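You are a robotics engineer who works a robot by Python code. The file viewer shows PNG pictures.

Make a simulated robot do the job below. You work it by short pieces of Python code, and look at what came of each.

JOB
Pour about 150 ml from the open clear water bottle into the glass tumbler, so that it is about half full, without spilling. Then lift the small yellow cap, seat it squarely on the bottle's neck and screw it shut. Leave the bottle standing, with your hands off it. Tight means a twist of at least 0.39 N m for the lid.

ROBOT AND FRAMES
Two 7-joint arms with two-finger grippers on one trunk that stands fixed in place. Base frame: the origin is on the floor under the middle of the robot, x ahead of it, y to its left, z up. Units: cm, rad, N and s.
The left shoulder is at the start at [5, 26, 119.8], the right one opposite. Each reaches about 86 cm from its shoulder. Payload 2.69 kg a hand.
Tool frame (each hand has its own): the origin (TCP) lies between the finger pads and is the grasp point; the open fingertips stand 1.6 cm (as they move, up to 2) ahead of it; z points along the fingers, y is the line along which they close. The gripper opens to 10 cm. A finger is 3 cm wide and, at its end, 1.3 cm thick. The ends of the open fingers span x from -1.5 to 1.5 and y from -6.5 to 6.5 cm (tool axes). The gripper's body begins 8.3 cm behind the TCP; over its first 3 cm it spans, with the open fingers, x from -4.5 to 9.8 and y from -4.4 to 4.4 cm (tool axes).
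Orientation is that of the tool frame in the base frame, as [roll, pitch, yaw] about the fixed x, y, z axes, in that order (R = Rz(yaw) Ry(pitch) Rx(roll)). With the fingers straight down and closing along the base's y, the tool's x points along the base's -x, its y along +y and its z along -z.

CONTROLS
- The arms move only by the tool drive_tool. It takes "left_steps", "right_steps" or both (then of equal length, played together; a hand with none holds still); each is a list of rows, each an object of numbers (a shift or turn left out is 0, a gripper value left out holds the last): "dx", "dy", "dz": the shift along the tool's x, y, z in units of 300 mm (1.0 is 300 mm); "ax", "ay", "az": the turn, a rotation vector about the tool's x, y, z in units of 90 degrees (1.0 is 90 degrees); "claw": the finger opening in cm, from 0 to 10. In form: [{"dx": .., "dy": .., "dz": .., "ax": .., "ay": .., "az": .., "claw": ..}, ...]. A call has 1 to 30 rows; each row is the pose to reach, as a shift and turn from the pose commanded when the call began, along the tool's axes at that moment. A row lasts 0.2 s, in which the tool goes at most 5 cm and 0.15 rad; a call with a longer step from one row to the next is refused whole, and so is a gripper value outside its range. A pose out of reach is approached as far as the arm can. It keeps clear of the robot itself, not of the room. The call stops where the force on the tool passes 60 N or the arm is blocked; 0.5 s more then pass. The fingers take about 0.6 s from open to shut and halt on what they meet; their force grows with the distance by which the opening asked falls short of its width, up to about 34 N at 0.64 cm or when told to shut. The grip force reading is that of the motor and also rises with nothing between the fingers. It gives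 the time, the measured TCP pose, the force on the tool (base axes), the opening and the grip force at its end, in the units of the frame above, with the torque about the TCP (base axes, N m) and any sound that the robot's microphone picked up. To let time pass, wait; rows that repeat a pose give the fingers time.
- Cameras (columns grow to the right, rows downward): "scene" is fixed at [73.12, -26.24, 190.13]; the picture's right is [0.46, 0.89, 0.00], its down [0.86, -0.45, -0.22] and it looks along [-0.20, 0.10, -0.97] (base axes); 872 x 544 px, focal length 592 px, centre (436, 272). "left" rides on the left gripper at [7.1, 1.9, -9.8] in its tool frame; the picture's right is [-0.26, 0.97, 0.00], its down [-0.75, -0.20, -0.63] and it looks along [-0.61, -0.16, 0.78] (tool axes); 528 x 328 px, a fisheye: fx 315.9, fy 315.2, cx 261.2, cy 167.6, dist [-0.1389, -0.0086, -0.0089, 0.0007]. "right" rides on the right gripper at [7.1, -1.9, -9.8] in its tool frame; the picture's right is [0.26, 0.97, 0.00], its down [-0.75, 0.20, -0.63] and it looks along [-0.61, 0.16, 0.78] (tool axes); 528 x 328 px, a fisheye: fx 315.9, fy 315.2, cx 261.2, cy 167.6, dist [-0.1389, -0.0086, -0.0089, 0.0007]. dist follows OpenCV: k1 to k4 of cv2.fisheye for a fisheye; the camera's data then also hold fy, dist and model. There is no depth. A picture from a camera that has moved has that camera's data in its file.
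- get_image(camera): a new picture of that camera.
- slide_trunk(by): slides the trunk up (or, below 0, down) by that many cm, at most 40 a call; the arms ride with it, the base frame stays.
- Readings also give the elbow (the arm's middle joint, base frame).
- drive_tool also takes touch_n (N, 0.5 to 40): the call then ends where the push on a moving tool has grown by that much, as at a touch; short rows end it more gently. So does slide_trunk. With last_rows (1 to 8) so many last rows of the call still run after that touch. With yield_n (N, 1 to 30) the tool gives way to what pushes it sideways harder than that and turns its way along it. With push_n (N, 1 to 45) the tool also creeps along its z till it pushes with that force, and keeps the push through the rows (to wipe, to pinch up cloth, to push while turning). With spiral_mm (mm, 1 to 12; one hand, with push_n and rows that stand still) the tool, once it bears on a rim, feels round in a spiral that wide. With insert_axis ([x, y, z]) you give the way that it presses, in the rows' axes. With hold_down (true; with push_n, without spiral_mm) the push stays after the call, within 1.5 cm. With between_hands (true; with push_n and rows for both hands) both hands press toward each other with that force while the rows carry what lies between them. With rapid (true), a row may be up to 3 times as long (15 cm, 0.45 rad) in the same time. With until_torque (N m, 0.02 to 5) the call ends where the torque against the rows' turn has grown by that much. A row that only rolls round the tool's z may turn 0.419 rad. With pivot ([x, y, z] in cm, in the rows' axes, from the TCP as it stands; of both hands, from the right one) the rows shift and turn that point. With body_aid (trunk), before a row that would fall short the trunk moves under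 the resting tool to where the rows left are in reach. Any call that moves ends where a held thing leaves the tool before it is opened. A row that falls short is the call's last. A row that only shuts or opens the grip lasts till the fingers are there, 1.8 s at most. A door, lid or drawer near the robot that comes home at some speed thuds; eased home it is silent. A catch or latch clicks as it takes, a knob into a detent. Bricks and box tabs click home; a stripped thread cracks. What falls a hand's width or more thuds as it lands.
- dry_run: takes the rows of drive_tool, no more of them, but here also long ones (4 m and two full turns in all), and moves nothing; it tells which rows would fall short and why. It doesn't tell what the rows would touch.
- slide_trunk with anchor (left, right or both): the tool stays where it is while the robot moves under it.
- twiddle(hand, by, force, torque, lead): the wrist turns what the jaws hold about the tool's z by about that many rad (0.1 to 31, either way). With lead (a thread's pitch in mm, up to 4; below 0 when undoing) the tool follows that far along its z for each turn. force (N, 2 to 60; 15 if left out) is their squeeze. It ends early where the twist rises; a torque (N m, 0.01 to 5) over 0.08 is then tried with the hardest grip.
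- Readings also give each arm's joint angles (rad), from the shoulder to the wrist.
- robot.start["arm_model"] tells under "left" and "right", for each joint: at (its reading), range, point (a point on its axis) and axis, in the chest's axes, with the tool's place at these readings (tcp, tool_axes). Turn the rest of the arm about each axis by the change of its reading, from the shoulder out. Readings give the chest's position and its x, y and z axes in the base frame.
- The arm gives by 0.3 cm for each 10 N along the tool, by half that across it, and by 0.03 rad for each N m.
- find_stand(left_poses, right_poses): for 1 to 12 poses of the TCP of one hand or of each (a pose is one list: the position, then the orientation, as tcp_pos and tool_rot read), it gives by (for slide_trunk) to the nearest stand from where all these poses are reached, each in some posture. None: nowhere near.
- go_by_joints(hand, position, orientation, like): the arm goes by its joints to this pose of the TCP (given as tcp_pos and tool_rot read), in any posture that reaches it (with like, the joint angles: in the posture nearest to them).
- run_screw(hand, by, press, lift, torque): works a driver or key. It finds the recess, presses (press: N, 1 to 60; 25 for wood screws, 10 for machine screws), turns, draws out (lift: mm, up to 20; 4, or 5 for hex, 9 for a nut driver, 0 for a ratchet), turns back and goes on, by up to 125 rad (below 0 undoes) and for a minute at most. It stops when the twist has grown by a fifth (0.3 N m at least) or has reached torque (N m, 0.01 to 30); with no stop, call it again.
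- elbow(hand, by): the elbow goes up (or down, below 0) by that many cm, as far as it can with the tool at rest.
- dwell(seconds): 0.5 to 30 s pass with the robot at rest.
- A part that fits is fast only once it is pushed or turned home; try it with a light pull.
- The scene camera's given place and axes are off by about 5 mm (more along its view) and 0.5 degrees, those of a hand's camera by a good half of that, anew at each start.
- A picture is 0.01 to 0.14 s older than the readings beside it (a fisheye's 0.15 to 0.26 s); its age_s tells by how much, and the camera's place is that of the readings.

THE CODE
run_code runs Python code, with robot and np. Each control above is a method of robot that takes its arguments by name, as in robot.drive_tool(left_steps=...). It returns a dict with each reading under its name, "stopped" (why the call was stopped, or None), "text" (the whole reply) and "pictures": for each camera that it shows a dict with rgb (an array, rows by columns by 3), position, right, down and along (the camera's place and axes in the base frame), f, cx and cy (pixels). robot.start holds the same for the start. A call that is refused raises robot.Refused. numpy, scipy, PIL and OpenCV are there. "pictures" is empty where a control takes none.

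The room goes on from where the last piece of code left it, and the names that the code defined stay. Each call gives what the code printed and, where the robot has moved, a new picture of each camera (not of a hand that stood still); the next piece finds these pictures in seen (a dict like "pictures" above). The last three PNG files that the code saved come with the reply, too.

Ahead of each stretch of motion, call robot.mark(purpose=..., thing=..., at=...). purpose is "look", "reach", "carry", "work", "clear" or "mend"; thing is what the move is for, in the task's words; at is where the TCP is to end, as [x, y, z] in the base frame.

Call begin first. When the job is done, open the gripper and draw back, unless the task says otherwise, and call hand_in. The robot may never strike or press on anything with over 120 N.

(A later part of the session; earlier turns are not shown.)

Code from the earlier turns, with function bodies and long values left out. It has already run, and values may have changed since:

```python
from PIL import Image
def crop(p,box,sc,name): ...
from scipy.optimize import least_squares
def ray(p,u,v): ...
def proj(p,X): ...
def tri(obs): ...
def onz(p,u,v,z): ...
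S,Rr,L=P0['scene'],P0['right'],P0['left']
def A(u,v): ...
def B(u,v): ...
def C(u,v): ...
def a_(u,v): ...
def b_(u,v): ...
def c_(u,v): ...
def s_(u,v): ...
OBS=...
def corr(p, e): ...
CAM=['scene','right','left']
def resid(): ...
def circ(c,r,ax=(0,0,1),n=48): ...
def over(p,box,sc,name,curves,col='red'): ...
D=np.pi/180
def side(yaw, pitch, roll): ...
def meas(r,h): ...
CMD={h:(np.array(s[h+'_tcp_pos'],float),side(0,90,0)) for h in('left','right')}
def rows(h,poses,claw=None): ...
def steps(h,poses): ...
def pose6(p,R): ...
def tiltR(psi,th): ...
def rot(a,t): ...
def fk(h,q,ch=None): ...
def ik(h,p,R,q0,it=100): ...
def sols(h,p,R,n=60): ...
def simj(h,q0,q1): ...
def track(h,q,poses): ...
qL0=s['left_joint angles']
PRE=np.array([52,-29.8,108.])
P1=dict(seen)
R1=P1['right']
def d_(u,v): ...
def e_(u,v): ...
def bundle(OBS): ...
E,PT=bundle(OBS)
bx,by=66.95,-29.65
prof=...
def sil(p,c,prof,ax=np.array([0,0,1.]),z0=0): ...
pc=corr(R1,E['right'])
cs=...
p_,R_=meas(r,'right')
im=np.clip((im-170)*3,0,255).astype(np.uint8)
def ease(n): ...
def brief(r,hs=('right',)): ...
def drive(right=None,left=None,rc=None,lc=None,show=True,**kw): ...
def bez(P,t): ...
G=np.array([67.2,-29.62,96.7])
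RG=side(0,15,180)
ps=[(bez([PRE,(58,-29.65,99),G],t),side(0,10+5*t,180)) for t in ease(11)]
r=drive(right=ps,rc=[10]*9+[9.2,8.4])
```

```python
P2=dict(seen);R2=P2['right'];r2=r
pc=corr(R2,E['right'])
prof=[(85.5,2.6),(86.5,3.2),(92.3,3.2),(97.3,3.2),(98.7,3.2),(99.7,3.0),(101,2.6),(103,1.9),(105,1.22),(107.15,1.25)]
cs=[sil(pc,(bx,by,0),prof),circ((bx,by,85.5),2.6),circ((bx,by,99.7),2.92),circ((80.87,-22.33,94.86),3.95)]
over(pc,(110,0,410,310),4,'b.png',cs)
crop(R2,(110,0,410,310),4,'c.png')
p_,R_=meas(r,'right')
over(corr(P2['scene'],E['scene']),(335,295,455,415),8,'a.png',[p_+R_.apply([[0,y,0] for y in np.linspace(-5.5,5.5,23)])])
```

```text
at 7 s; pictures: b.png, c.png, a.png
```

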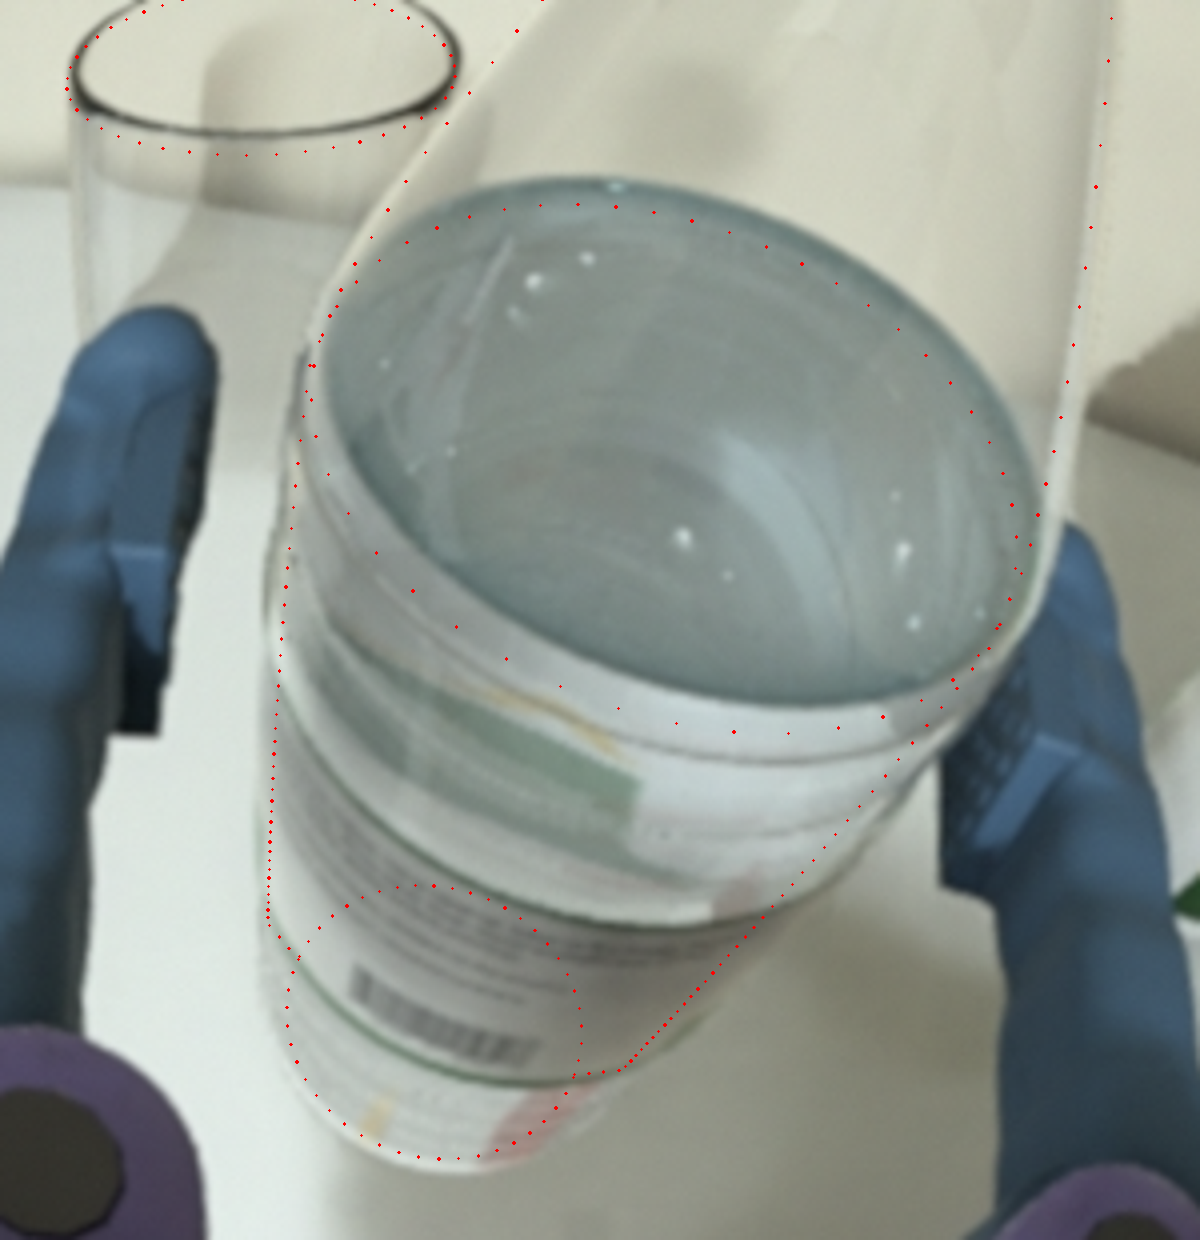

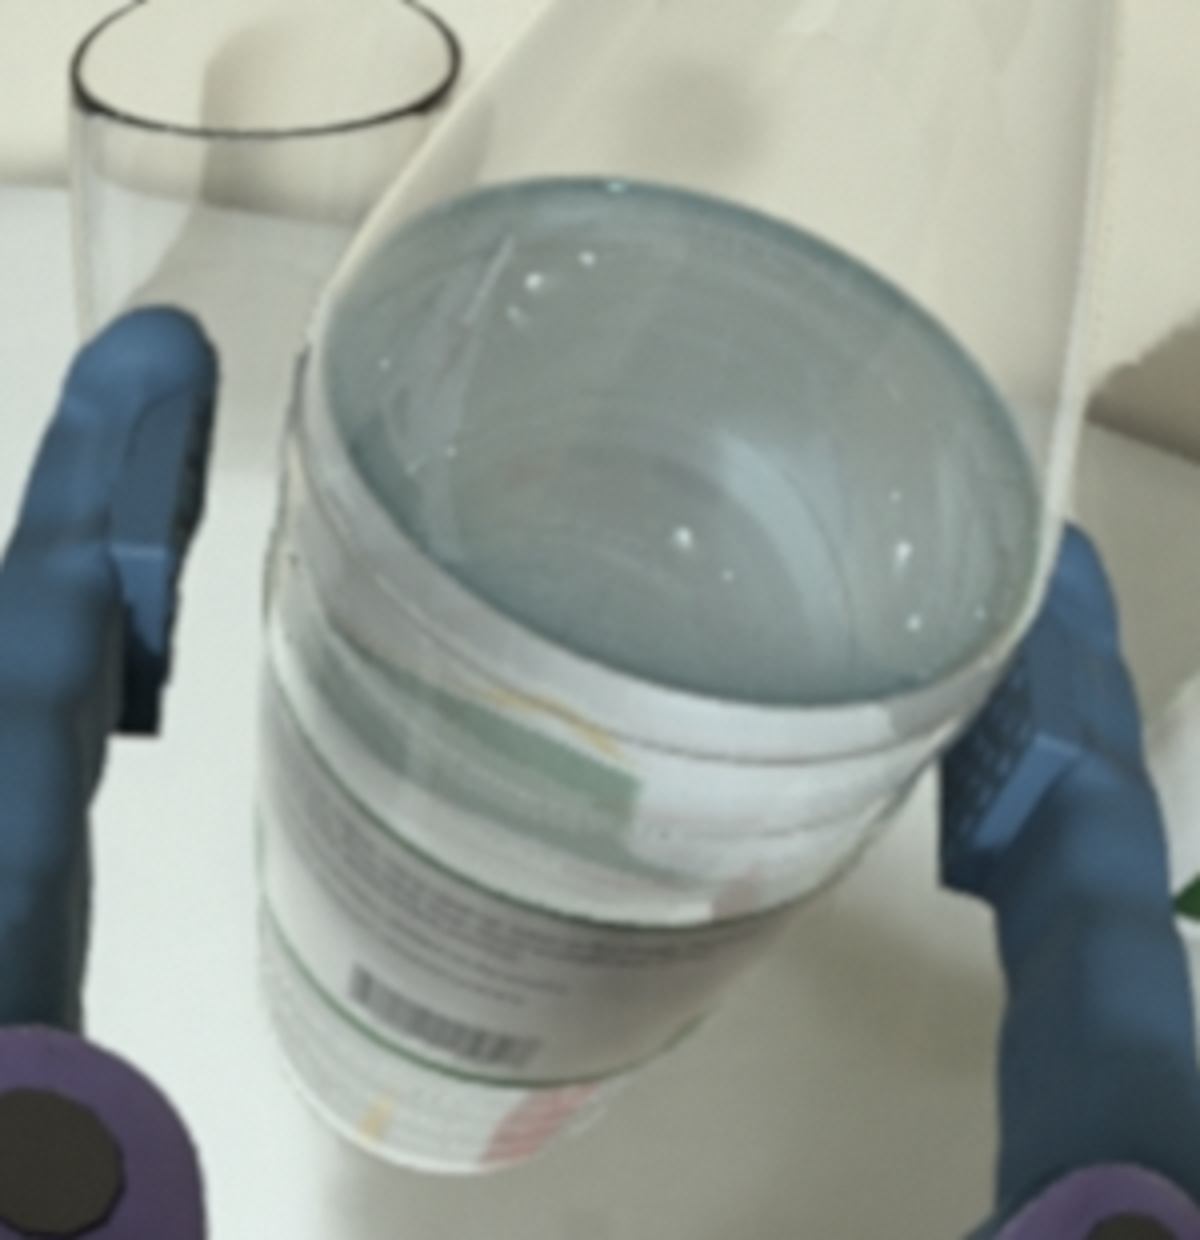

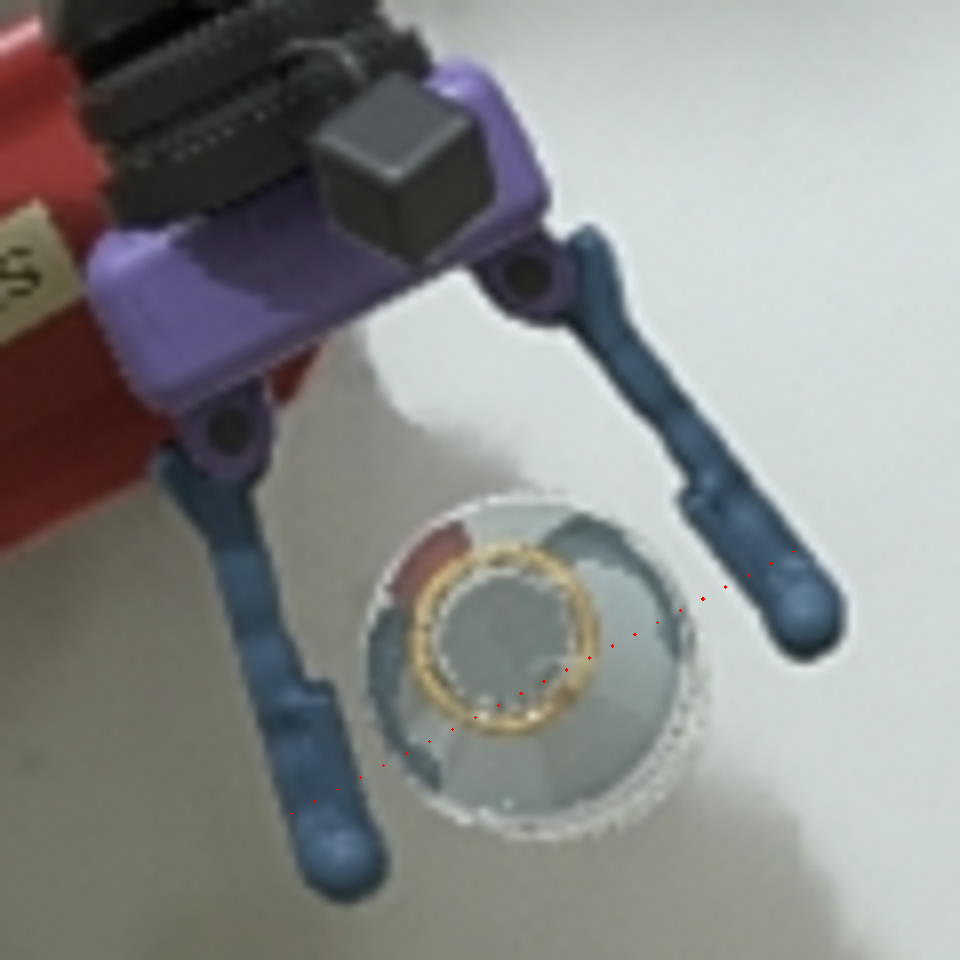

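```python
G=G+[0,-0.07,0]
r=drive(right=[(G,RG)]*3,rc=[7.0,5.85,5.85])
print(r['text'])
```

```text
t 7.8 stopped None
right {'tcp_pos': [67.22, -29.68, 96.76], 'tool_rot': [-3.137, -1.307, -0.006], 'contact_force': [-0.2, 0.3, 0.1], 'mean force': [-0.15, -0.11, 0.11], 'moment': [0.03, -0.01, -0.01], 'opening': 5.97, 'gripper_force': 9.8, 'joint angles': [1.216, 0.909, -1.627, 1.691, -0.19, -0.798, -1.401], 'elbow': [25.59, -50.77, 111.92]}
right joints allow a turn about the tool's z of [5.061, -2.269]
t: 7.8
left_tcp_pos: [44.48, 2.86, 128.24]
left_tool_rot: [3.141, 0.001, -3.141]
left_contact_force: [-0.2, -1.4, -0.1]
left_mean force: [0.39, 0.29, -0.31]
left_moment: [0.01, 0.0, -0.03]
left_opening: 10.0
left_gripper_force: 0.1
left_joint angles: [2.115, 0.192, -1.433, 1.3, -1.093, 1.922, -1.908]
left_elbow: [32.9, 30.54, 136.82]
right_tcp_pos: [67.22, -29.68, 96.76]
right_tool_rot: [-3.137, -1.307, -0.006]
right_contact_force: [-0.2, 0.3, 0.1]
right_mean force: [-0.15, -0.11, 0.11]
right_moment: [0.03, -0.01, -0.01]
right_opening: 5.97
right_gripper_force: 9.8
right_joint angles: [1.216, 0.909, -1.627, 1.691, -0.19, -0.798, -1.401]
right_elbow: [25.59, -50.77, 111.92]
right joints allow a turn about the tool's z of: [5.061, -2.269]
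trunk travel left (down, up): [-25.6, 6.6]
chest position: [-0.0, 0.04, 119.81]
chest axes: [[1.0, 0.0, 0.0], [0.0, 1.0, 0.0001], [0.0, -0.0001, 1.0]]
at 8 s; pictures: scene, right
```

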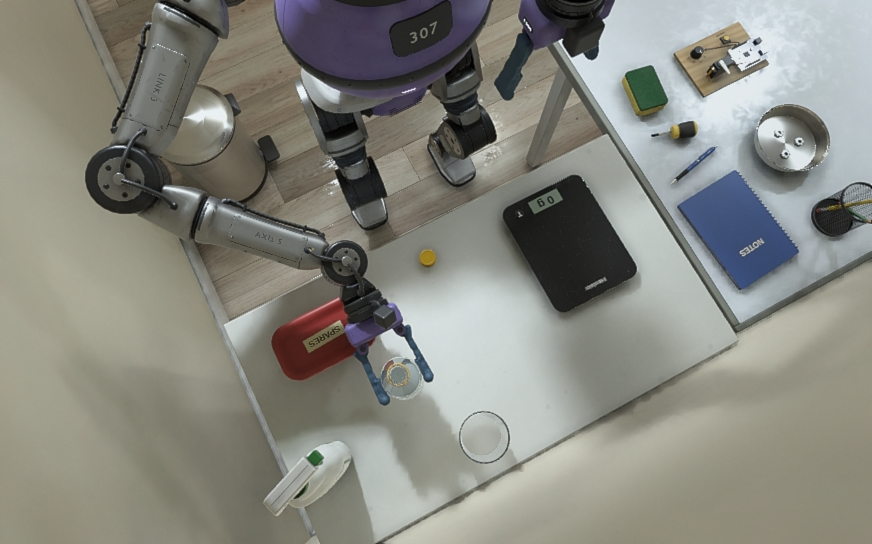

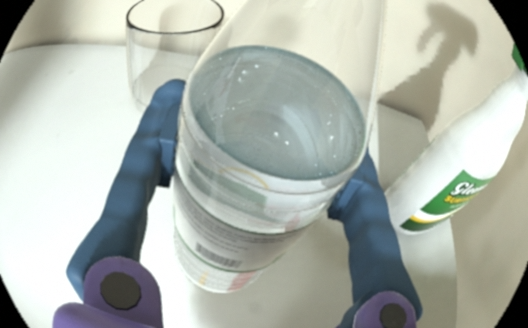

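```python
P3=dict(seen);r3=r
ZT=85.5
inner=np.array([(0.15,2.55),(1.0,3.12),(13.2,3.12),(14.25,2.92),(15.5,2.52),(17.5,1.82),(19.5,1.13),(21.65,1.1)])
zs=np.linspace(.15,21.65,431);ri=np.interp(zs,*inner.T);dz=zs[1]-zs[0]
def Vup(h):return (np.pi*ri**2*dz)[zs<h].sum()
def Vt(th,head=0):
    th*=D;lip=21.65*np.cos(th)-1.1*np.sin(th)+head
    u=np.clip((lip-zs*np.cos(th))/np.sin(th)/ri,-1,1)
    return (ri**2*(np.pi-np.arccos(u)+u*np.sqrt(1-u*u))*dz).sum()
V0=Vup(14.25);print(V0,Vup(30))
print([(t,round(V0-Vt(t))) for t in(55,60,64,66,68,70,72,74,76,78,80,81,82,83,84,85,86,88,90)])
LW=np.array([46,-1,97.]);RLW=side(-55,0,250)
qlw,e=ik('left',LW,RLW,[1.2,.4,-1.7,2.1,-1,-1.,-2.2]);print(qlw.round(2),e)
simj('left',qL0,qlw)
track('left',qlw,[((50,-11,96),side(-48,4,220)),((56,-20,95),side(-42,7,185)),((63.7,-26.8,94),side(-42,10,180))])
crop(P3['scene'],(335,295,455,415),8,'a.png')
```

```text
424.56687179263537 506.5985467272994
[(55, -75), (60, -72), (64, -66), (66, -60), (68, -54), (70, -45), (72, -34), (74, -19), (76, 0), (78, 26), (80, 62), (81, 83), (82, 105), (83, 127), (84, 151), (85, 175), (86, 199), (88, 246), (90, 292)]
[ 1.22  0.66 -1.94  2.   -1.09 -0.65 -2.12] 8.299819875147358e-05
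0.0 [ 44.   3. 128.] z [ 0. -0. -1.] el [ 33.  30. 137.] wr [ 44.   3. 149.] lo [ 35.  -4. 126.] hi [ 49.   9. 141.]
0.1 [ 47.   0. 123.] z [-0.   -0.19 -0.98] el [ 34.  32. 134.] wr [ 47.   4. 143.] lo [ 37.  -7. 120.] hi [ 51.   7. 137.]
0.2 [ 48.  -2. 119.] z [-0.01 -0.36 -0.93] el [ 35.  33. 131.] wr [ 48.   5. 138.] lo [ 39.  -9. 114.] hi [ 53.   6. 132.]
0.3 [ 49.  -5. 114.] z [-0.   -0.53 -0.85] el [ 36.  35. 128.] wr [ 49.   6. 132.] lo [ 39. -11. 109.] hi [ 54.   6. 128.]
0.4 [ 50.  -6. 111.] z [ 0.01 -0.67 -0.74] el [ 36.  36. 126.] wr [ 49.   7. 126.] lo [ 40. -13. 105.] hi [ 54.   6. 124.]
0.5 [ 50.  -7. 108.] z [ 0.05 -0.79 -0.61] el [ 36.  38. 123.] wr [ 49.   9. 120.] lo [ 39. -13. 101.] hi [ 54.   6. 120.]
0.6 [ 49.  -8. 105.] z [ 0.11 -0.88 -0.47] el [ 35.  39. 120.] wr [ 47.  10. 115.] lo [ 38. -13.  98.] hi [ 54.   6. 116.]
0.7 [ 49.  -7. 103.] z [ 0.19 -0.92 -0.33] el [ 34.  41. 117.] wr [ 45.  11. 109.] lo [ 36. -12.  96.] hi [ 52.   7. 112.]
0.8 [ 48.  -6. 101.] z [ 0.3  -0.93 -0.2 ] el [ 33.  42. 114.] wr [ 42.  13. 105.] lo [34. -9. 94.] hi [ 52.   8. 109.]
0.9 [47. -4. 99.] z [ 0.43 -0.9  -0.08] el [ 32.  44. 112.] wr [ 38.  14. 100.] lo [32. -7. 92.] hi [ 51.  10. 107.]
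1.0 [46. -1. 97.] z [ 0.57 -0.82  0.  ] el [ 30.  45. 110.] wr [34. 16. 97.] lo [30. -5. 90.] hi [ 50.  13. 104.]
[ 50 -11  96] [ 1.14  0.33 -1.78  1.77 -0.66 -0.72 -1.98] 0.0 [ 34.  35. 106.]
[ 56 -20  95] [ 1.    0.01 -1.55  1.35 -0.5  -0.63 -1.64] 0.0 [ 33.  24. 102.]
[ 63.7 -26.8  94. ] [ 1.05 -0.36 -1.44  0.65 -0.6  -0.3  -1.47] 0.0 [ 31.  13. 105.]
at 8 s; pictures: a.png
```

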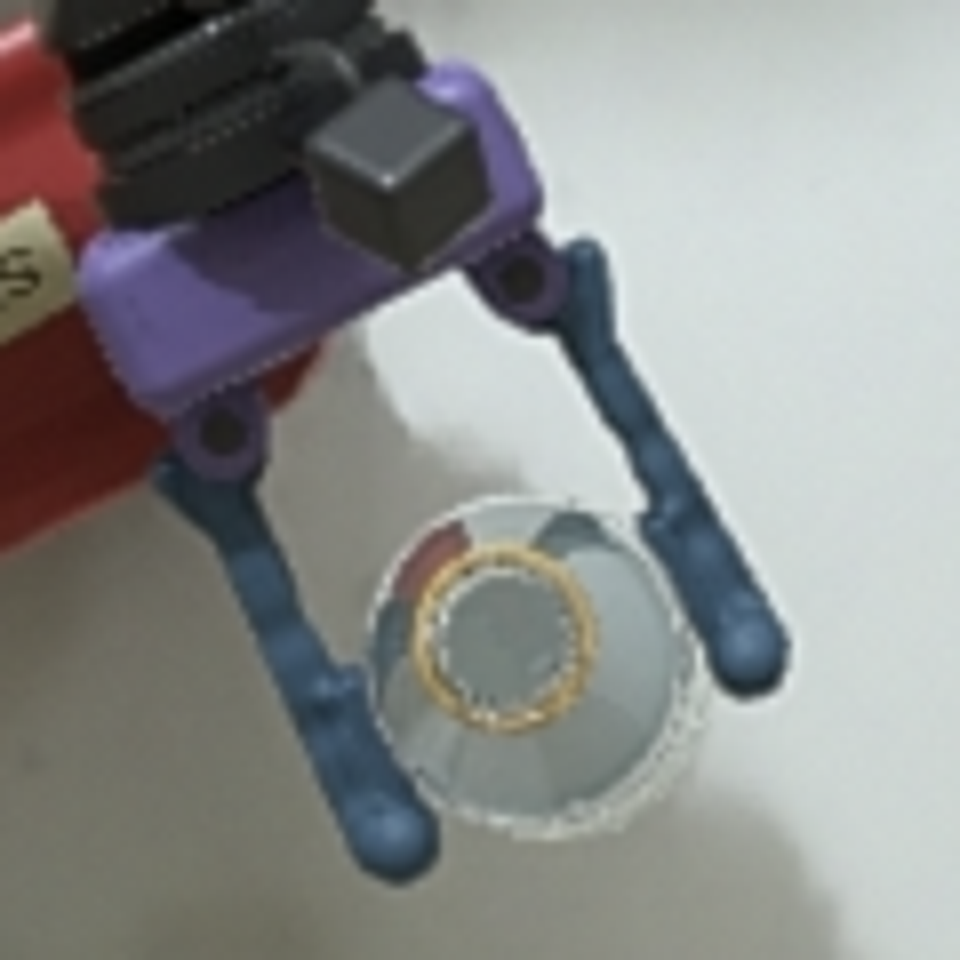

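```python
LW=np.array([45,-2,98.]);RLW=side(-55,0,255)
qlw,e=ik('left',LW,RLW,[1.25,.6,-1.95,2.0,-1.1,-.65,-2.2]);print(qlw.round(2),e)
robot.mark(purpose='reach',thing='water bottle (left hand comes part of the way, to steady it later, and sees the tumbler from there)',at=LW.tolist())
r=robot.go_by_joints(hand='left',position=LW.tolist(),orientation=RLW.as_euler('xyz').tolist(),like=qlw.tolist())
CMD['left']=(LW,RLW)
brief(r,('left','right'));print(r['chest position'])
```

```text
[ 1.26  0.64 -1.97  2.04 -1.01 -0.69 -2.27] 2.0445476529709367e-05
t 11.7 stopped None
left {'tcp_pos': [45.07, -2.01, 98.12], 'tool_rot': [-1.571, -0.259, -2.527], 'contact_force': [-0.1, 0.6, -0.3], 'moment': [-0.01, 0.02, -0.03], 'opening': 10.0, 'gripper_force': 0.1, 'joint angles': [1.222, 0.651, -1.922, 2.042, -1.007, -0.665, -2.302], 'elbow': [30.5, 44.44, 109.73]}
right {'tcp_pos': [67.21, -29.68, 96.76], 'tool_rot': [-3.137, -1.307, -0.005], 'contact_force': [-0.5, 0.0, -0.1], 'moment': [0.02, 0.02, 0.0], 'opening': 5.97, 'gripper_force': 9.6, 'joint angles': [1.216, 0.908, -1.627, 1.691, -0.188, -0.798, -1.401], 'elbow': [25.67, -50.74, 111.89]}
[-0.0, 0.03, 119.85]
at 12 s; pictures: scene, left
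```

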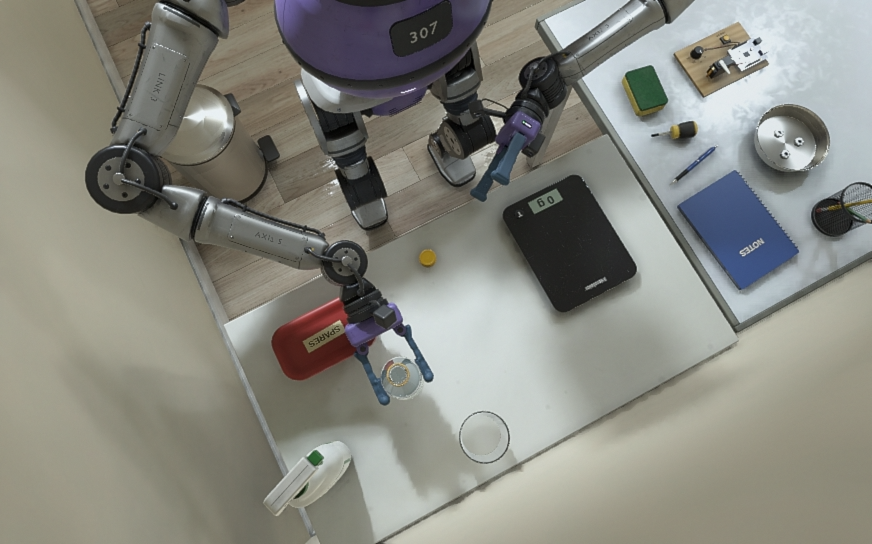

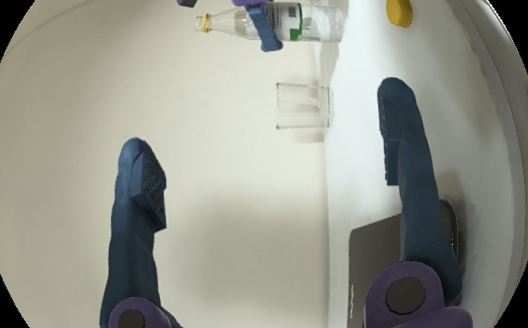

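```python
P4=dict(seen);L4=P4['left']
def cropr(p,box,sc,name,curves=None):
    if curves is None:crop(p,box,sc,name)
    else:over(p,box,sc,name,curves)
    Image.open(name).transpose(Image.ROTATE_270).save(name)
crop(L4,(265,70,345,145),12,'a.png')
crop(L4,(185,0,425,60),6,'b.png')
pc=corr(L4,E['left'])
over(pc,(185,0,425,145),6,'c.png',[sil(pc,(bx,by,0),prof),circ((bx,by,107.15),1.3),circ((80.87,-22.33,94.86),3.95),circ((80.87,-22.33,85.5),3.4),circ((49.13,-16.14,86.82),1.5)])
```

```text
at 12 s; pictures: a.png, b.png, c.png
```

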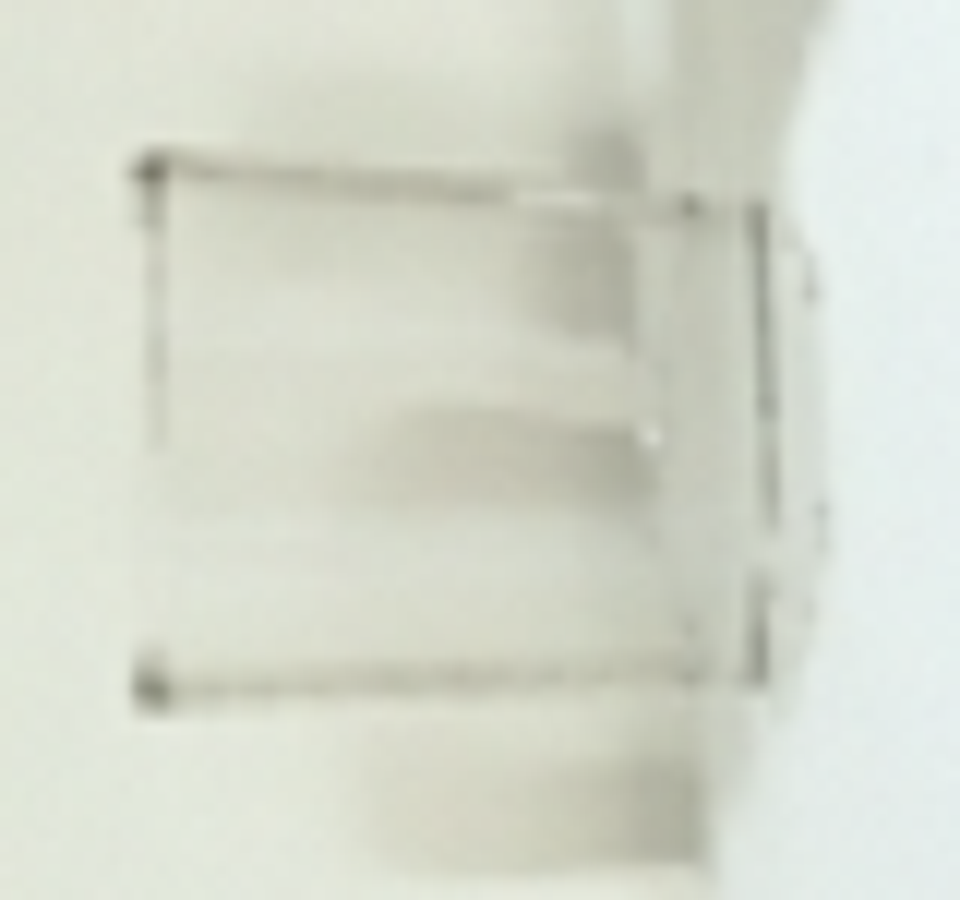

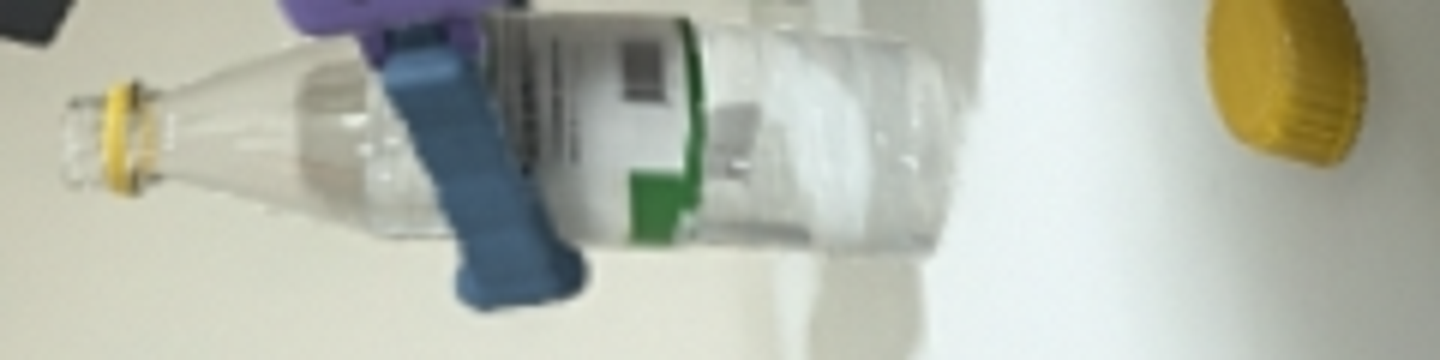

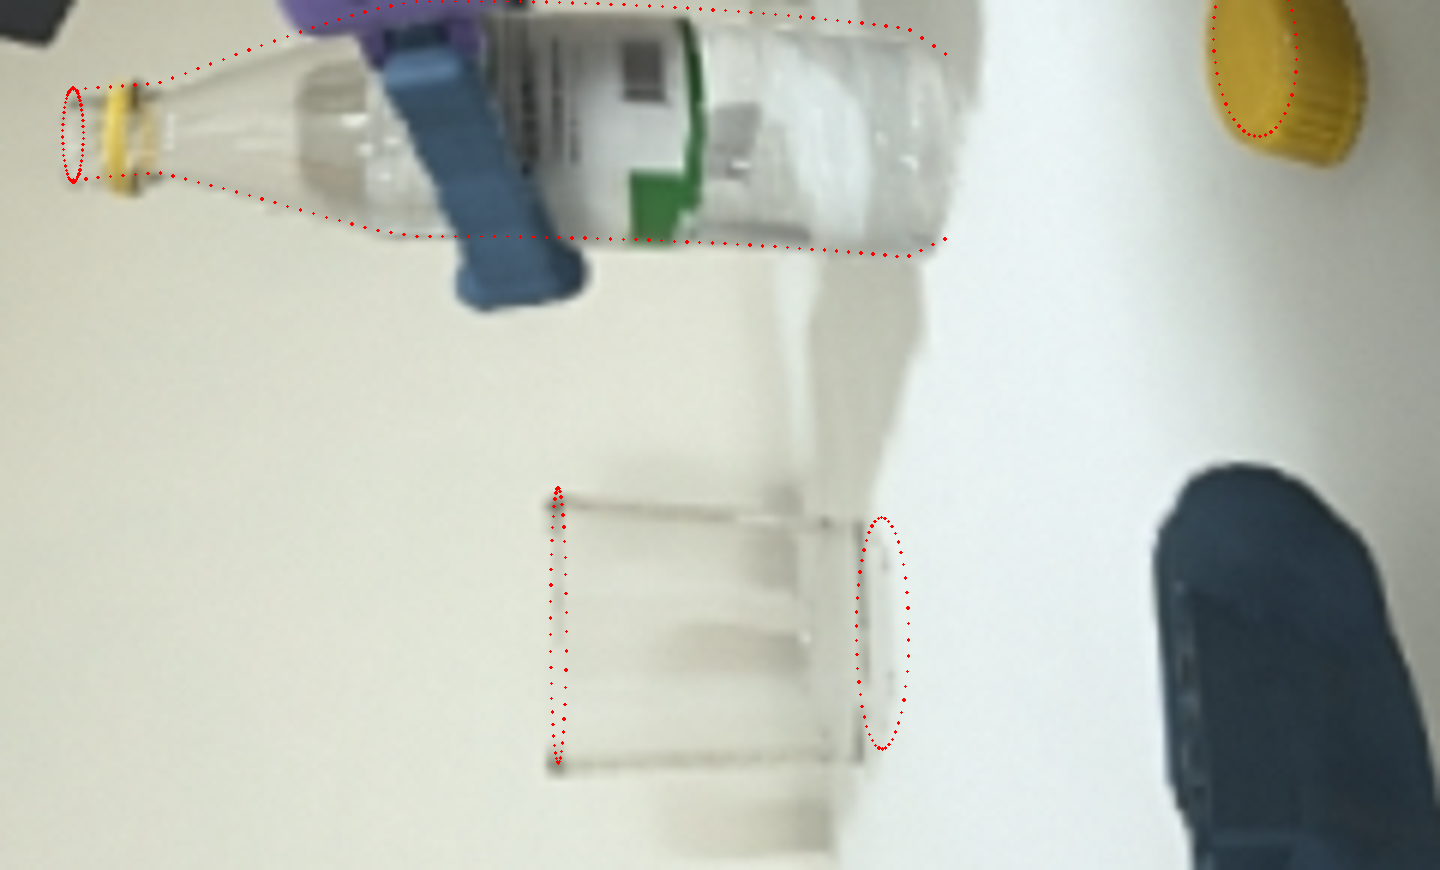

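```python
TC=np.array([80.9,-22.3]);ZR=95.0;ZT=85.65
MO=np.array([-0.23,0.03,10.45]);LIP=MO+[0,-1.2,0]
PSI=12
def pourpose(th,psi=PSI,lip=None):
    T=tiltR(psi,th)
    if lip is None:
        off=np.interp(th,[50,62,75],[0.5,1.0,1.3])
        z=np.interp(th,[50,55,60,65,70,76,84,90],[103.2,101.6,100.1,98.8,97.9,97.3,97.0,96.9])
        lip=np.r_[TC+off*np.array([-np.sin(psi*D),np.cos(psi*D)]),z]
    return lip-T.apply(LIP),T*RG
outer=np.array([(0,2.8),(.7,3.25),(13.3,3.25),(14.25,3.05),(15.5,2.65),(17.5,1.95),(19.3,1.4),(19.6,1.68),(20.4,1.68),(20.5,1.35),(21.6,1.35)])
BS=np.vstack([circ(MO+[0,0,z-21.6],np.interp(z,*outer.T),n=24) for z in np.linspace(0,21.6,55)])
def clear(pose):
    p,R=pose;T=R*RG.inv();W=p+T.apply(BS)
    H=p+R.apply([[x,y,z] for x in(-1.6,1.6) for y in(-4.6,4.6) for z in(2,0,-3,-6,-9)]+[[x,y,z] for x in(5,9.8) for y in(-4,0.5) for z in(-8.3,-12)])
    def dt(W):
        rr=np.linalg.norm(W[:,:2]-TC,axis=1);return np.hypot(np.abs(rr-3.9),np.maximum(W[:,2]-ZR,0)).min()
    lip=p+T.apply(LIP)
    return 'tcp',p.round(1).tolist(),'tilt',round(np.degrees(np.arccos(np.clip(T.apply([0,0,1])[2],-1,1)))),'lip',(lip-np.r_[TC,ZR]).round(1).tolist(),'glass',round(dt(W),1),round(dt(H),1),'table',round(W[:,2].min()-ZT,1),'xmax',round(W[:,0].max(),1)
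pe,_=pourpose(62)
carry=[]
for t in ease(27):
    th=62*np.clip((t-.2)/.8,0,1)**1.25
    carry.append((bez([G,G+[-.5,1,7],(67,-13,99.5),(77.5,-12.5,98.5),pe],t),tiltR(PSI*t,th)*RG))
print(steps('right',carry))
for q in carry[::2]:print(*clear(q))
for th in(66,70,76,80,84,88):print(*clear(pourpose(th)))
print(robot.dry_run(right_steps=rows('right',carry[::2]+[pourpose(t) for t in(70,76,82,88)]))['text'])
_=track('right',r['right_joint angles'],carry[2::4]+[pourpose(t) for t in(70,76,82,88)])
```

```text
(np.float64(1.7287495049635584), 0.07864778055461949)
tcp [67.2, -29.7, 96.8] tilt 0 lip [-13.9, -8.5, 12.3] glass 8.6 8.3 table 0.0 xmax 70.2
tcp [67.1, -29.5, 97.6] tilt 0 lip [-14.0, -8.3, 13.0] glass 8.6 8.6 table 0.8 xmax 70.2
tcp [67.1, -28.7, 98.7] tilt 0 lip [-14.0, -7.6, 14.2] glass 8.3 8.8 table 1.9 xmax 70.1
tcp [67.2, -27.1, 99.8] tilt 0 lip [-13.9, -6.0, 15.2] glass 7.6 8.9 table 3.0 xmax 70.2
tcp [67.5, -24.6, 100.4] tilt 2 lip [-13.5, -3.9, 15.8] glass 6.6 9.1 table 3.5 xmax 70.5
tcp [68.4, -21.6, 100.4] tilt 8 lip [-12.5, -2.0, 15.6] glass 5.7 7.8 table 3.3 xmax 71.4
tcp [69.9, -18.5, 100.0] tilt 16 lip [-10.9, -0.2, 14.8] glass 5.3 5.5 table 2.9 xmax 72.9
tcp [71.8, -15.8, 99.4] tilt 25 lip [-8.7, 1.0, 13.4] glass 5.2 4.1 table 2.4 xmax 74.9
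tcp [74.0, -13.9, 98.6] tilt 34 lip [-6.2, 1.6, 11.6] glass 4.7 2.7 table 2.1 xmax 77.1
tcp [75.9, -12.8, 97.7] tilt 42 lip [-3.9, 1.7, 9.7] glass 3.8 2.3 table 2.0 xmax 79.1
tcp [77.5, -12.2, 97.0] tilt 50 lip [-2.1, 1.4, 7.8] glass 3.0 2.6 table 2.0 xmax 80.7
tcp [78.4, -11.9, 96.3] tilt 56 lip [-0.9, 1.2, 6.2] glass 2.4 2.9 table 2.2 xmax 81.7
tcp [78.8, -11.8, 95.9] tilt 60 lip [-0.4, 1.0, 5.0] glass 1.8 3.0 table 2.3 xmax 82.1
tcp [78.9, -11.7, 95.7] tilt 62 lip [-0.2, 1.0, 4.6] glass 1.6 3.0 table 2.3 xmax 82.2
tcp [78.8, -11.4, 95.4] tilt 66 lip [-0.2, 1.1, 3.6] glass 1.4 3.6 table 2.6 xmax 82.2
tcp [78.8, -11.1, 95.4] tilt 70 lip [-0.2, 1.2, 2.9] glass 1.2 4.1 table 3.2 xmax 82.1
tcp [78.7, -10.8, 95.9] tilt 76 lip [-0.3, 1.3, 2.3] glass 1.1 3.5 table 4.6 xmax 82.1
tcp [78.7, -10.7, 96.5] tilt 80 lip [-0.3, 1.3, 2.2] glass 1.2 3.3 table 5.9 xmax 82.1
tcp [78.7, -10.7, 97.1] tilt 84 lip [-0.3, 1.3, 2.0] glass 1.3 3.1 table 7.1 xmax 82.1
tcp [78.7, -10.7, 97.7] tilt 88 lip [-0.3, 1.3, 1.9] glass 1.5 3.0 table 8.5 xmax 82.1
every row is in reach
[ 67.1 -29.5  97.6] [ 1.23  0.92 -1.63  1.71 -0.17 -0.8  -1.42] 0.0 [ 25. -51. 112.]
[ 67.2 -27.1  99.8] [ 1.28  0.89 -1.63  1.74 -0.1  -0.82 -1.47] 0.0 [ 26. -50. 113.]
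[ 68.4 -21.6 100.4] [ 1.27  0.79 -1.58  1.7  -0.07 -0.8  -1.39] 0.0 [ 29. -48. 112.]
[ 71.8 -15.8  99.4] [ 1.19  0.63 -1.48  1.5  -0.11 -0.65 -1.19] 0.0 [ 31. -44. 110.]
[ 75.9 -12.8  97.7] [ 1.1   0.47 -1.33  1.23 -0.2  -0.39 -0.96] 0.0 [ 32. -39. 106.]
[ 78.4 -11.9  96.3] [ 1.01  0.35 -1.14  1.01 -0.3  -0.16 -0.81] 0.0 [ 32. -36. 104.]
[ 78.9 -11.7  95.7] [ 0.97  0.31 -1.04  0.94 -0.32 -0.07 -0.78] 0.0 [ 32. -34. 103.]
[ 78.8 -11.1  95.4] [ 0.92  0.27 -0.93  0.91 -0.32 -0.01 -0.76] 0.0 [ 31. -33. 101.]
[ 78.7 -10.8  95.9] [ 0.9   0.25 -0.88  0.91 -0.29  0.01 -0.73] 0.0 [ 31. -33. 101.]
[ 78.7 -10.7  96.8] [ 0.89  0.24 -0.85  0.92 -0.26  0.02 -0.69] 0.0 [ 31. -33. 101.]
[ 78.7 -10.7  97.7] [ 0.89  0.24 -0.82  0.93 -0.22  0.04 -0.65] 0.0 [ 31. -32. 100.]
at 12 s; pictures: scene
```

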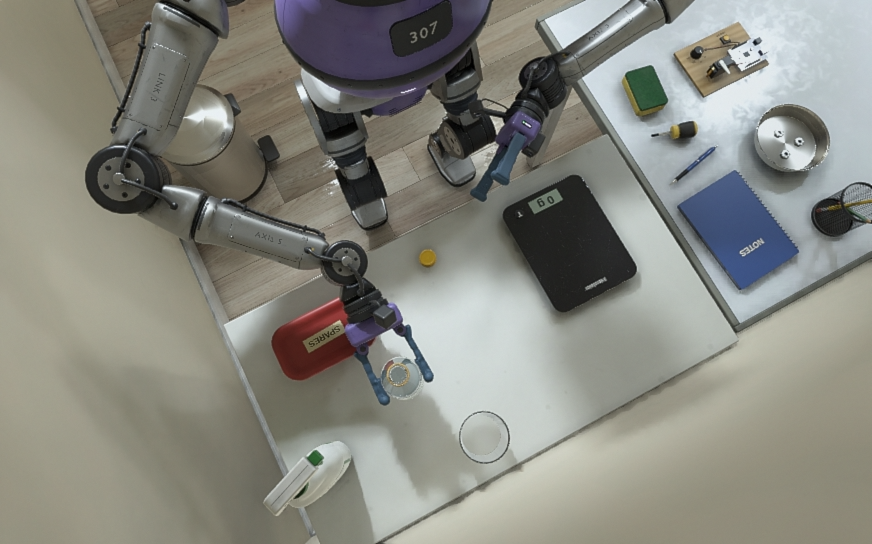

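```python
def pourpose(th,psi=PSI):
    T=tiltR(psi,th)
    off=np.interp(th,[50,62,75],[0.5,1.0,1.3])
    z=np.interp(th,[50,55,60,65,70,76,84,90],[103.2,101.6,100.1,98.9,98.1,97.6,97.6,97.5])
    lip=np.r_[TC+off*np.array([-np.sin(psi*D),np.cos(psi*D)]),z]
    return lip-T.apply(LIP),T*RG
robot.mark(purpose='carry',thing='water bottle, to the glass tumbler',at=pe.tolist())
r=drive(right=[(G,RG)]+carry,rc=5.4)
```

```text
t 17.7 stopped None
right {'tcp_pos': [78.89, -11.65, 95.71], 'tool_rot': [-1.71, -0.473, -1.071], 'contact_force': [0.8, 0.3, -4.0], 'moment': [-0.1, 0.0, 0.0], 'opening': 5.87, 'gripper_force': 19.9, 'joint angles': [0.967, 0.305, -1.03, 0.939, -0.274, -0.073, -0.843], 'elbow': [32.12, -34.47, 102.67]}
right joints allow a turn about the tool's z of [5.236, -4.014]
at 18 s; pictures: scene, right
```

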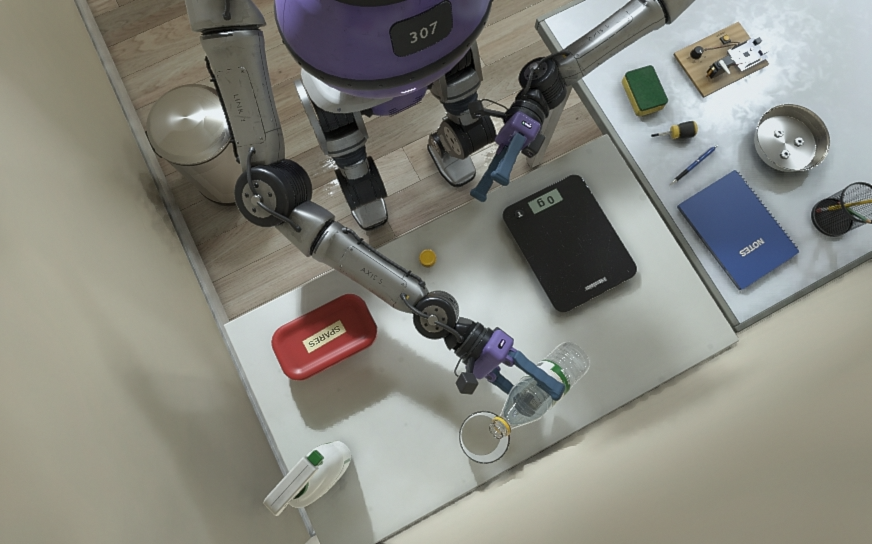

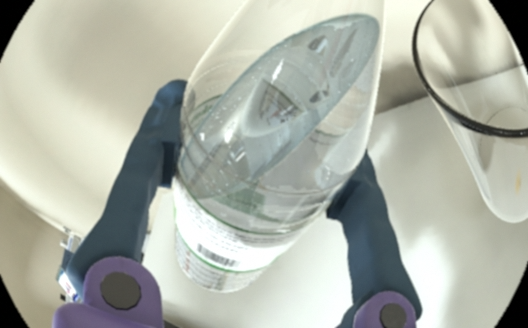

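```python
def pics(): return {c:robot.get_image(camera=c)['pictures'][c] for c in CAM}
P5=pics()
def botcurves(pose):
    p,R=pose;T=R*RG.inv()
    return [p+T.apply(circ(MO+[0,0,z-21.6],r_,n=24)) for z,r_ in[(21.6,1.3),(20.15,1.65),(0,2.7)]]
cs=botcurves(meas(r,'right'))+[circ((*TC,ZR),3.9),circ((*TC,86.9),3.25),circ((*TC,91.1),3.5)]
over(corr(P5['scene'],E['scene']),(440,330,600,475),6,'a.png',cs[:4])
cropr(corr(P5['left'],E['left']),(215,50,365,260),6,'b.png',cs)
over(corr(P5['right'],E['right']),(150,0,528,300),3,'c.png',cs)
```

```text
at 18 s; pictures: a.png, b.png, c.png
```

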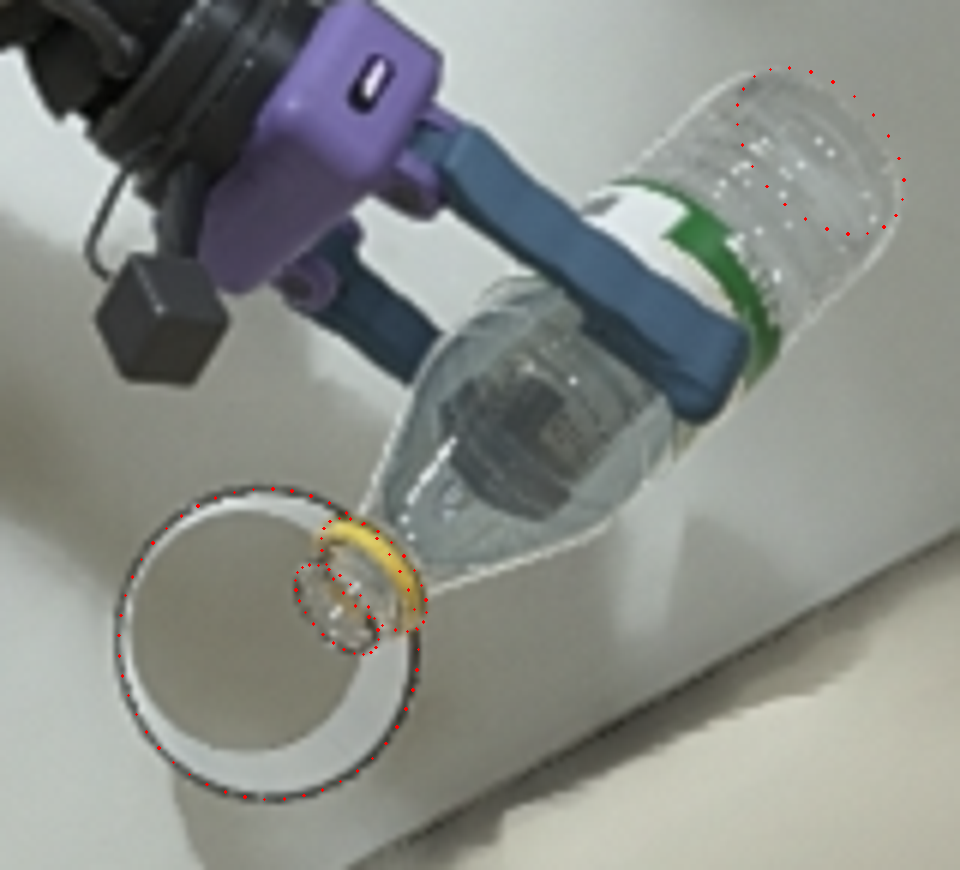

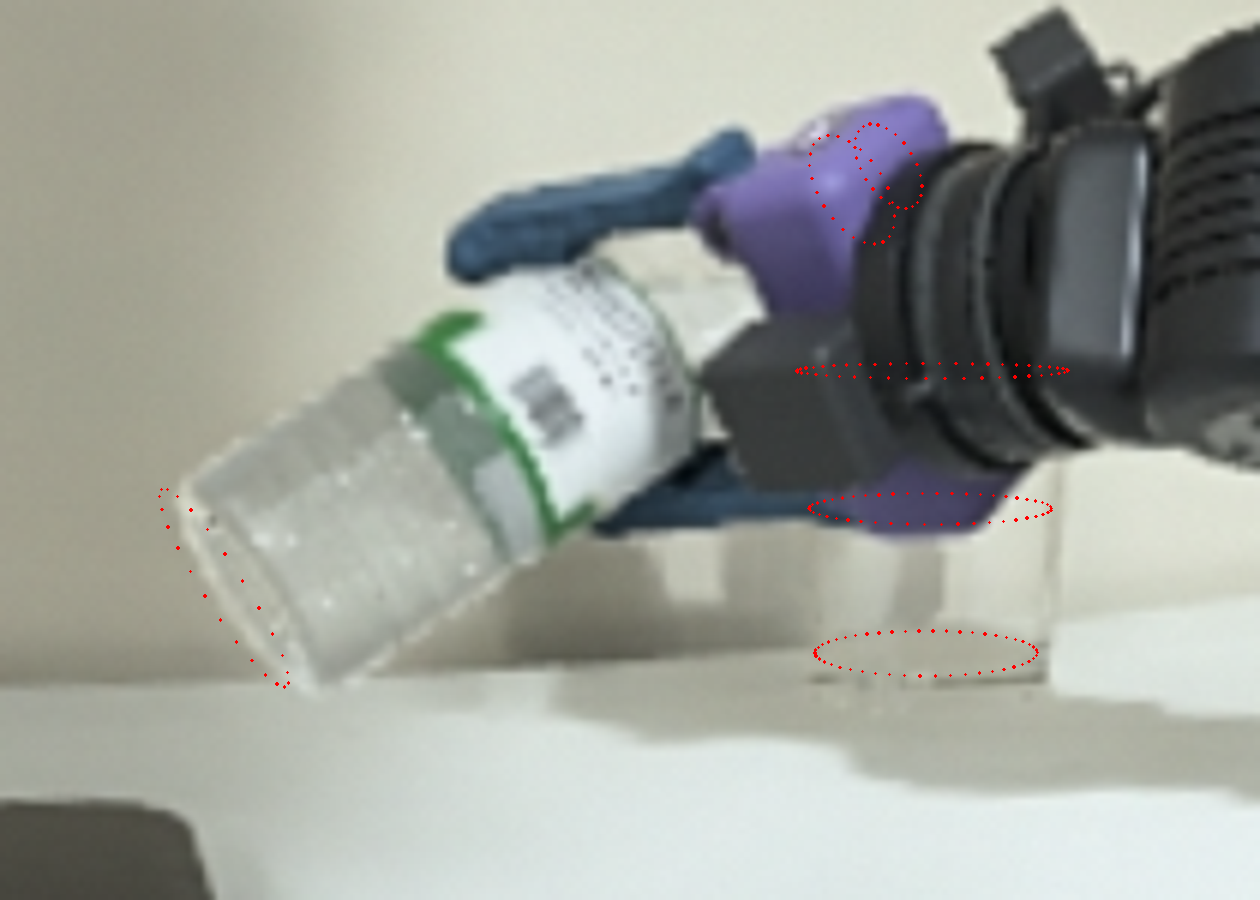

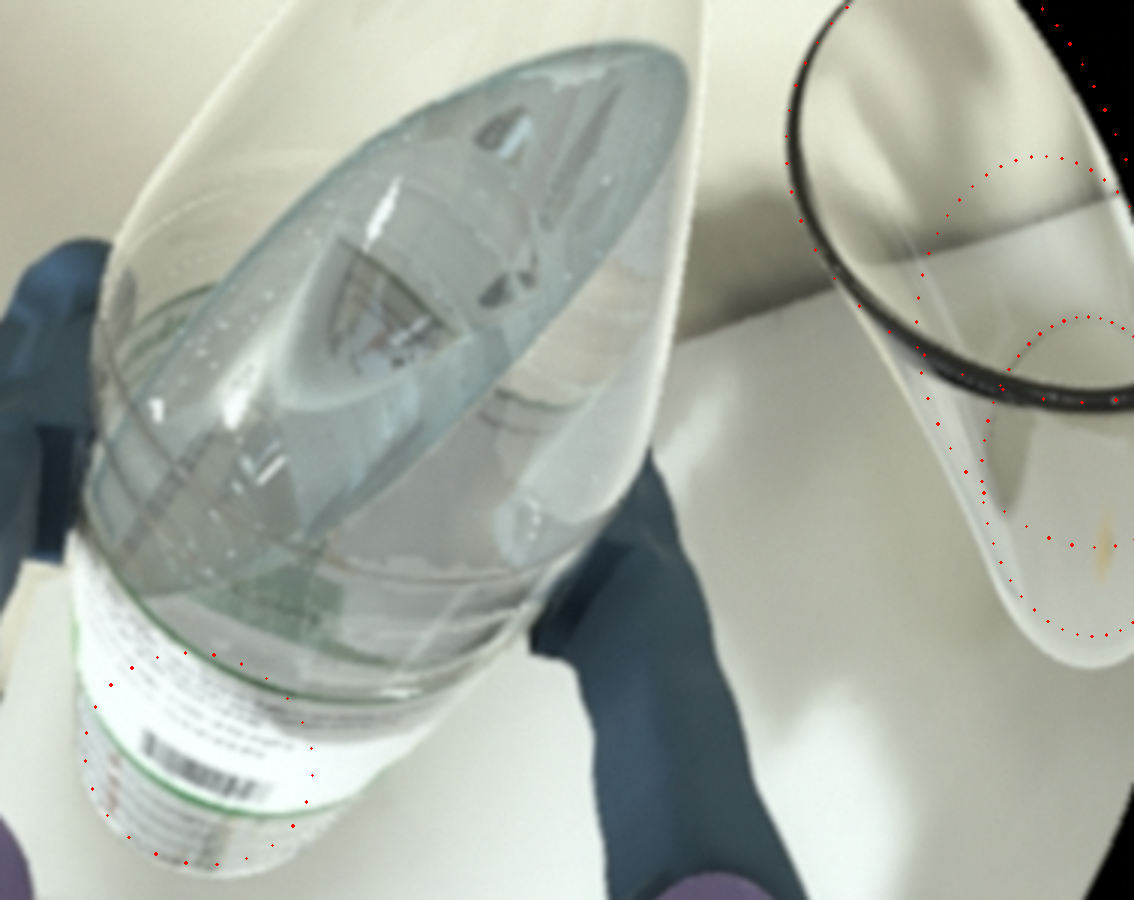

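```python
ths=[63,65,67.5,70,72.3,74.3,76,77.4,78.6,79.6,80.5,81.2,81.7,82]
robot.mark(purpose='work',thing='pour water from the bottle into the glass tumbler',at=pourpose(84)[0].tolist())
r=drive(right=[pourpose(t) for t in ths])
def level_show(P,levels=(88,89,90,91.1)):
    cs=[circ((*TC,z),np.interp(z,[87,95],[3.25,3.75]),n=60) for z in levels]
    crop(P['scene'],(440,330,600,475),6,'a.png')
    cropr(corr(P['left'],E['left']),(265,60,345,160),10,'b.png',cs[-1:])
    over(corr(P['right'],E['right']),(380,0,528,260),4,'c.png',cs+[circ((*TC,ZR),3.9)])
print(*clear(meas(r,'right')))
P6=pics();level_show(P6)
```

```text
t 21.0 stopped None
right {'tcp_pos': [78.64, -10.72, 97.28], 'tool_rot': [-1.607, -0.135, -1.096], 'contact_force': [-0.5, 0.2, -4.0], 'moment': [-0.09, -0.01, 0.04], 'opening': 5.87, 'gripper_force': 20.1, 'joint angles': [0.904, 0.255, -0.867, 0.935, -0.19, 0.012, -0.74], 'elbow': [30.98, -32.89, 100.89]}
right joints allow a turn about the tool's z of [5.236, -4.887]
tcp [78.6, -10.7, 97.3] tilt 82 lip [-0.3, 1.3, 2.6] glass 1.7 3.7 table 7.0 xmax 82.0
at 23 s; pictures: scene, right, a.png, b.png, c.png
```

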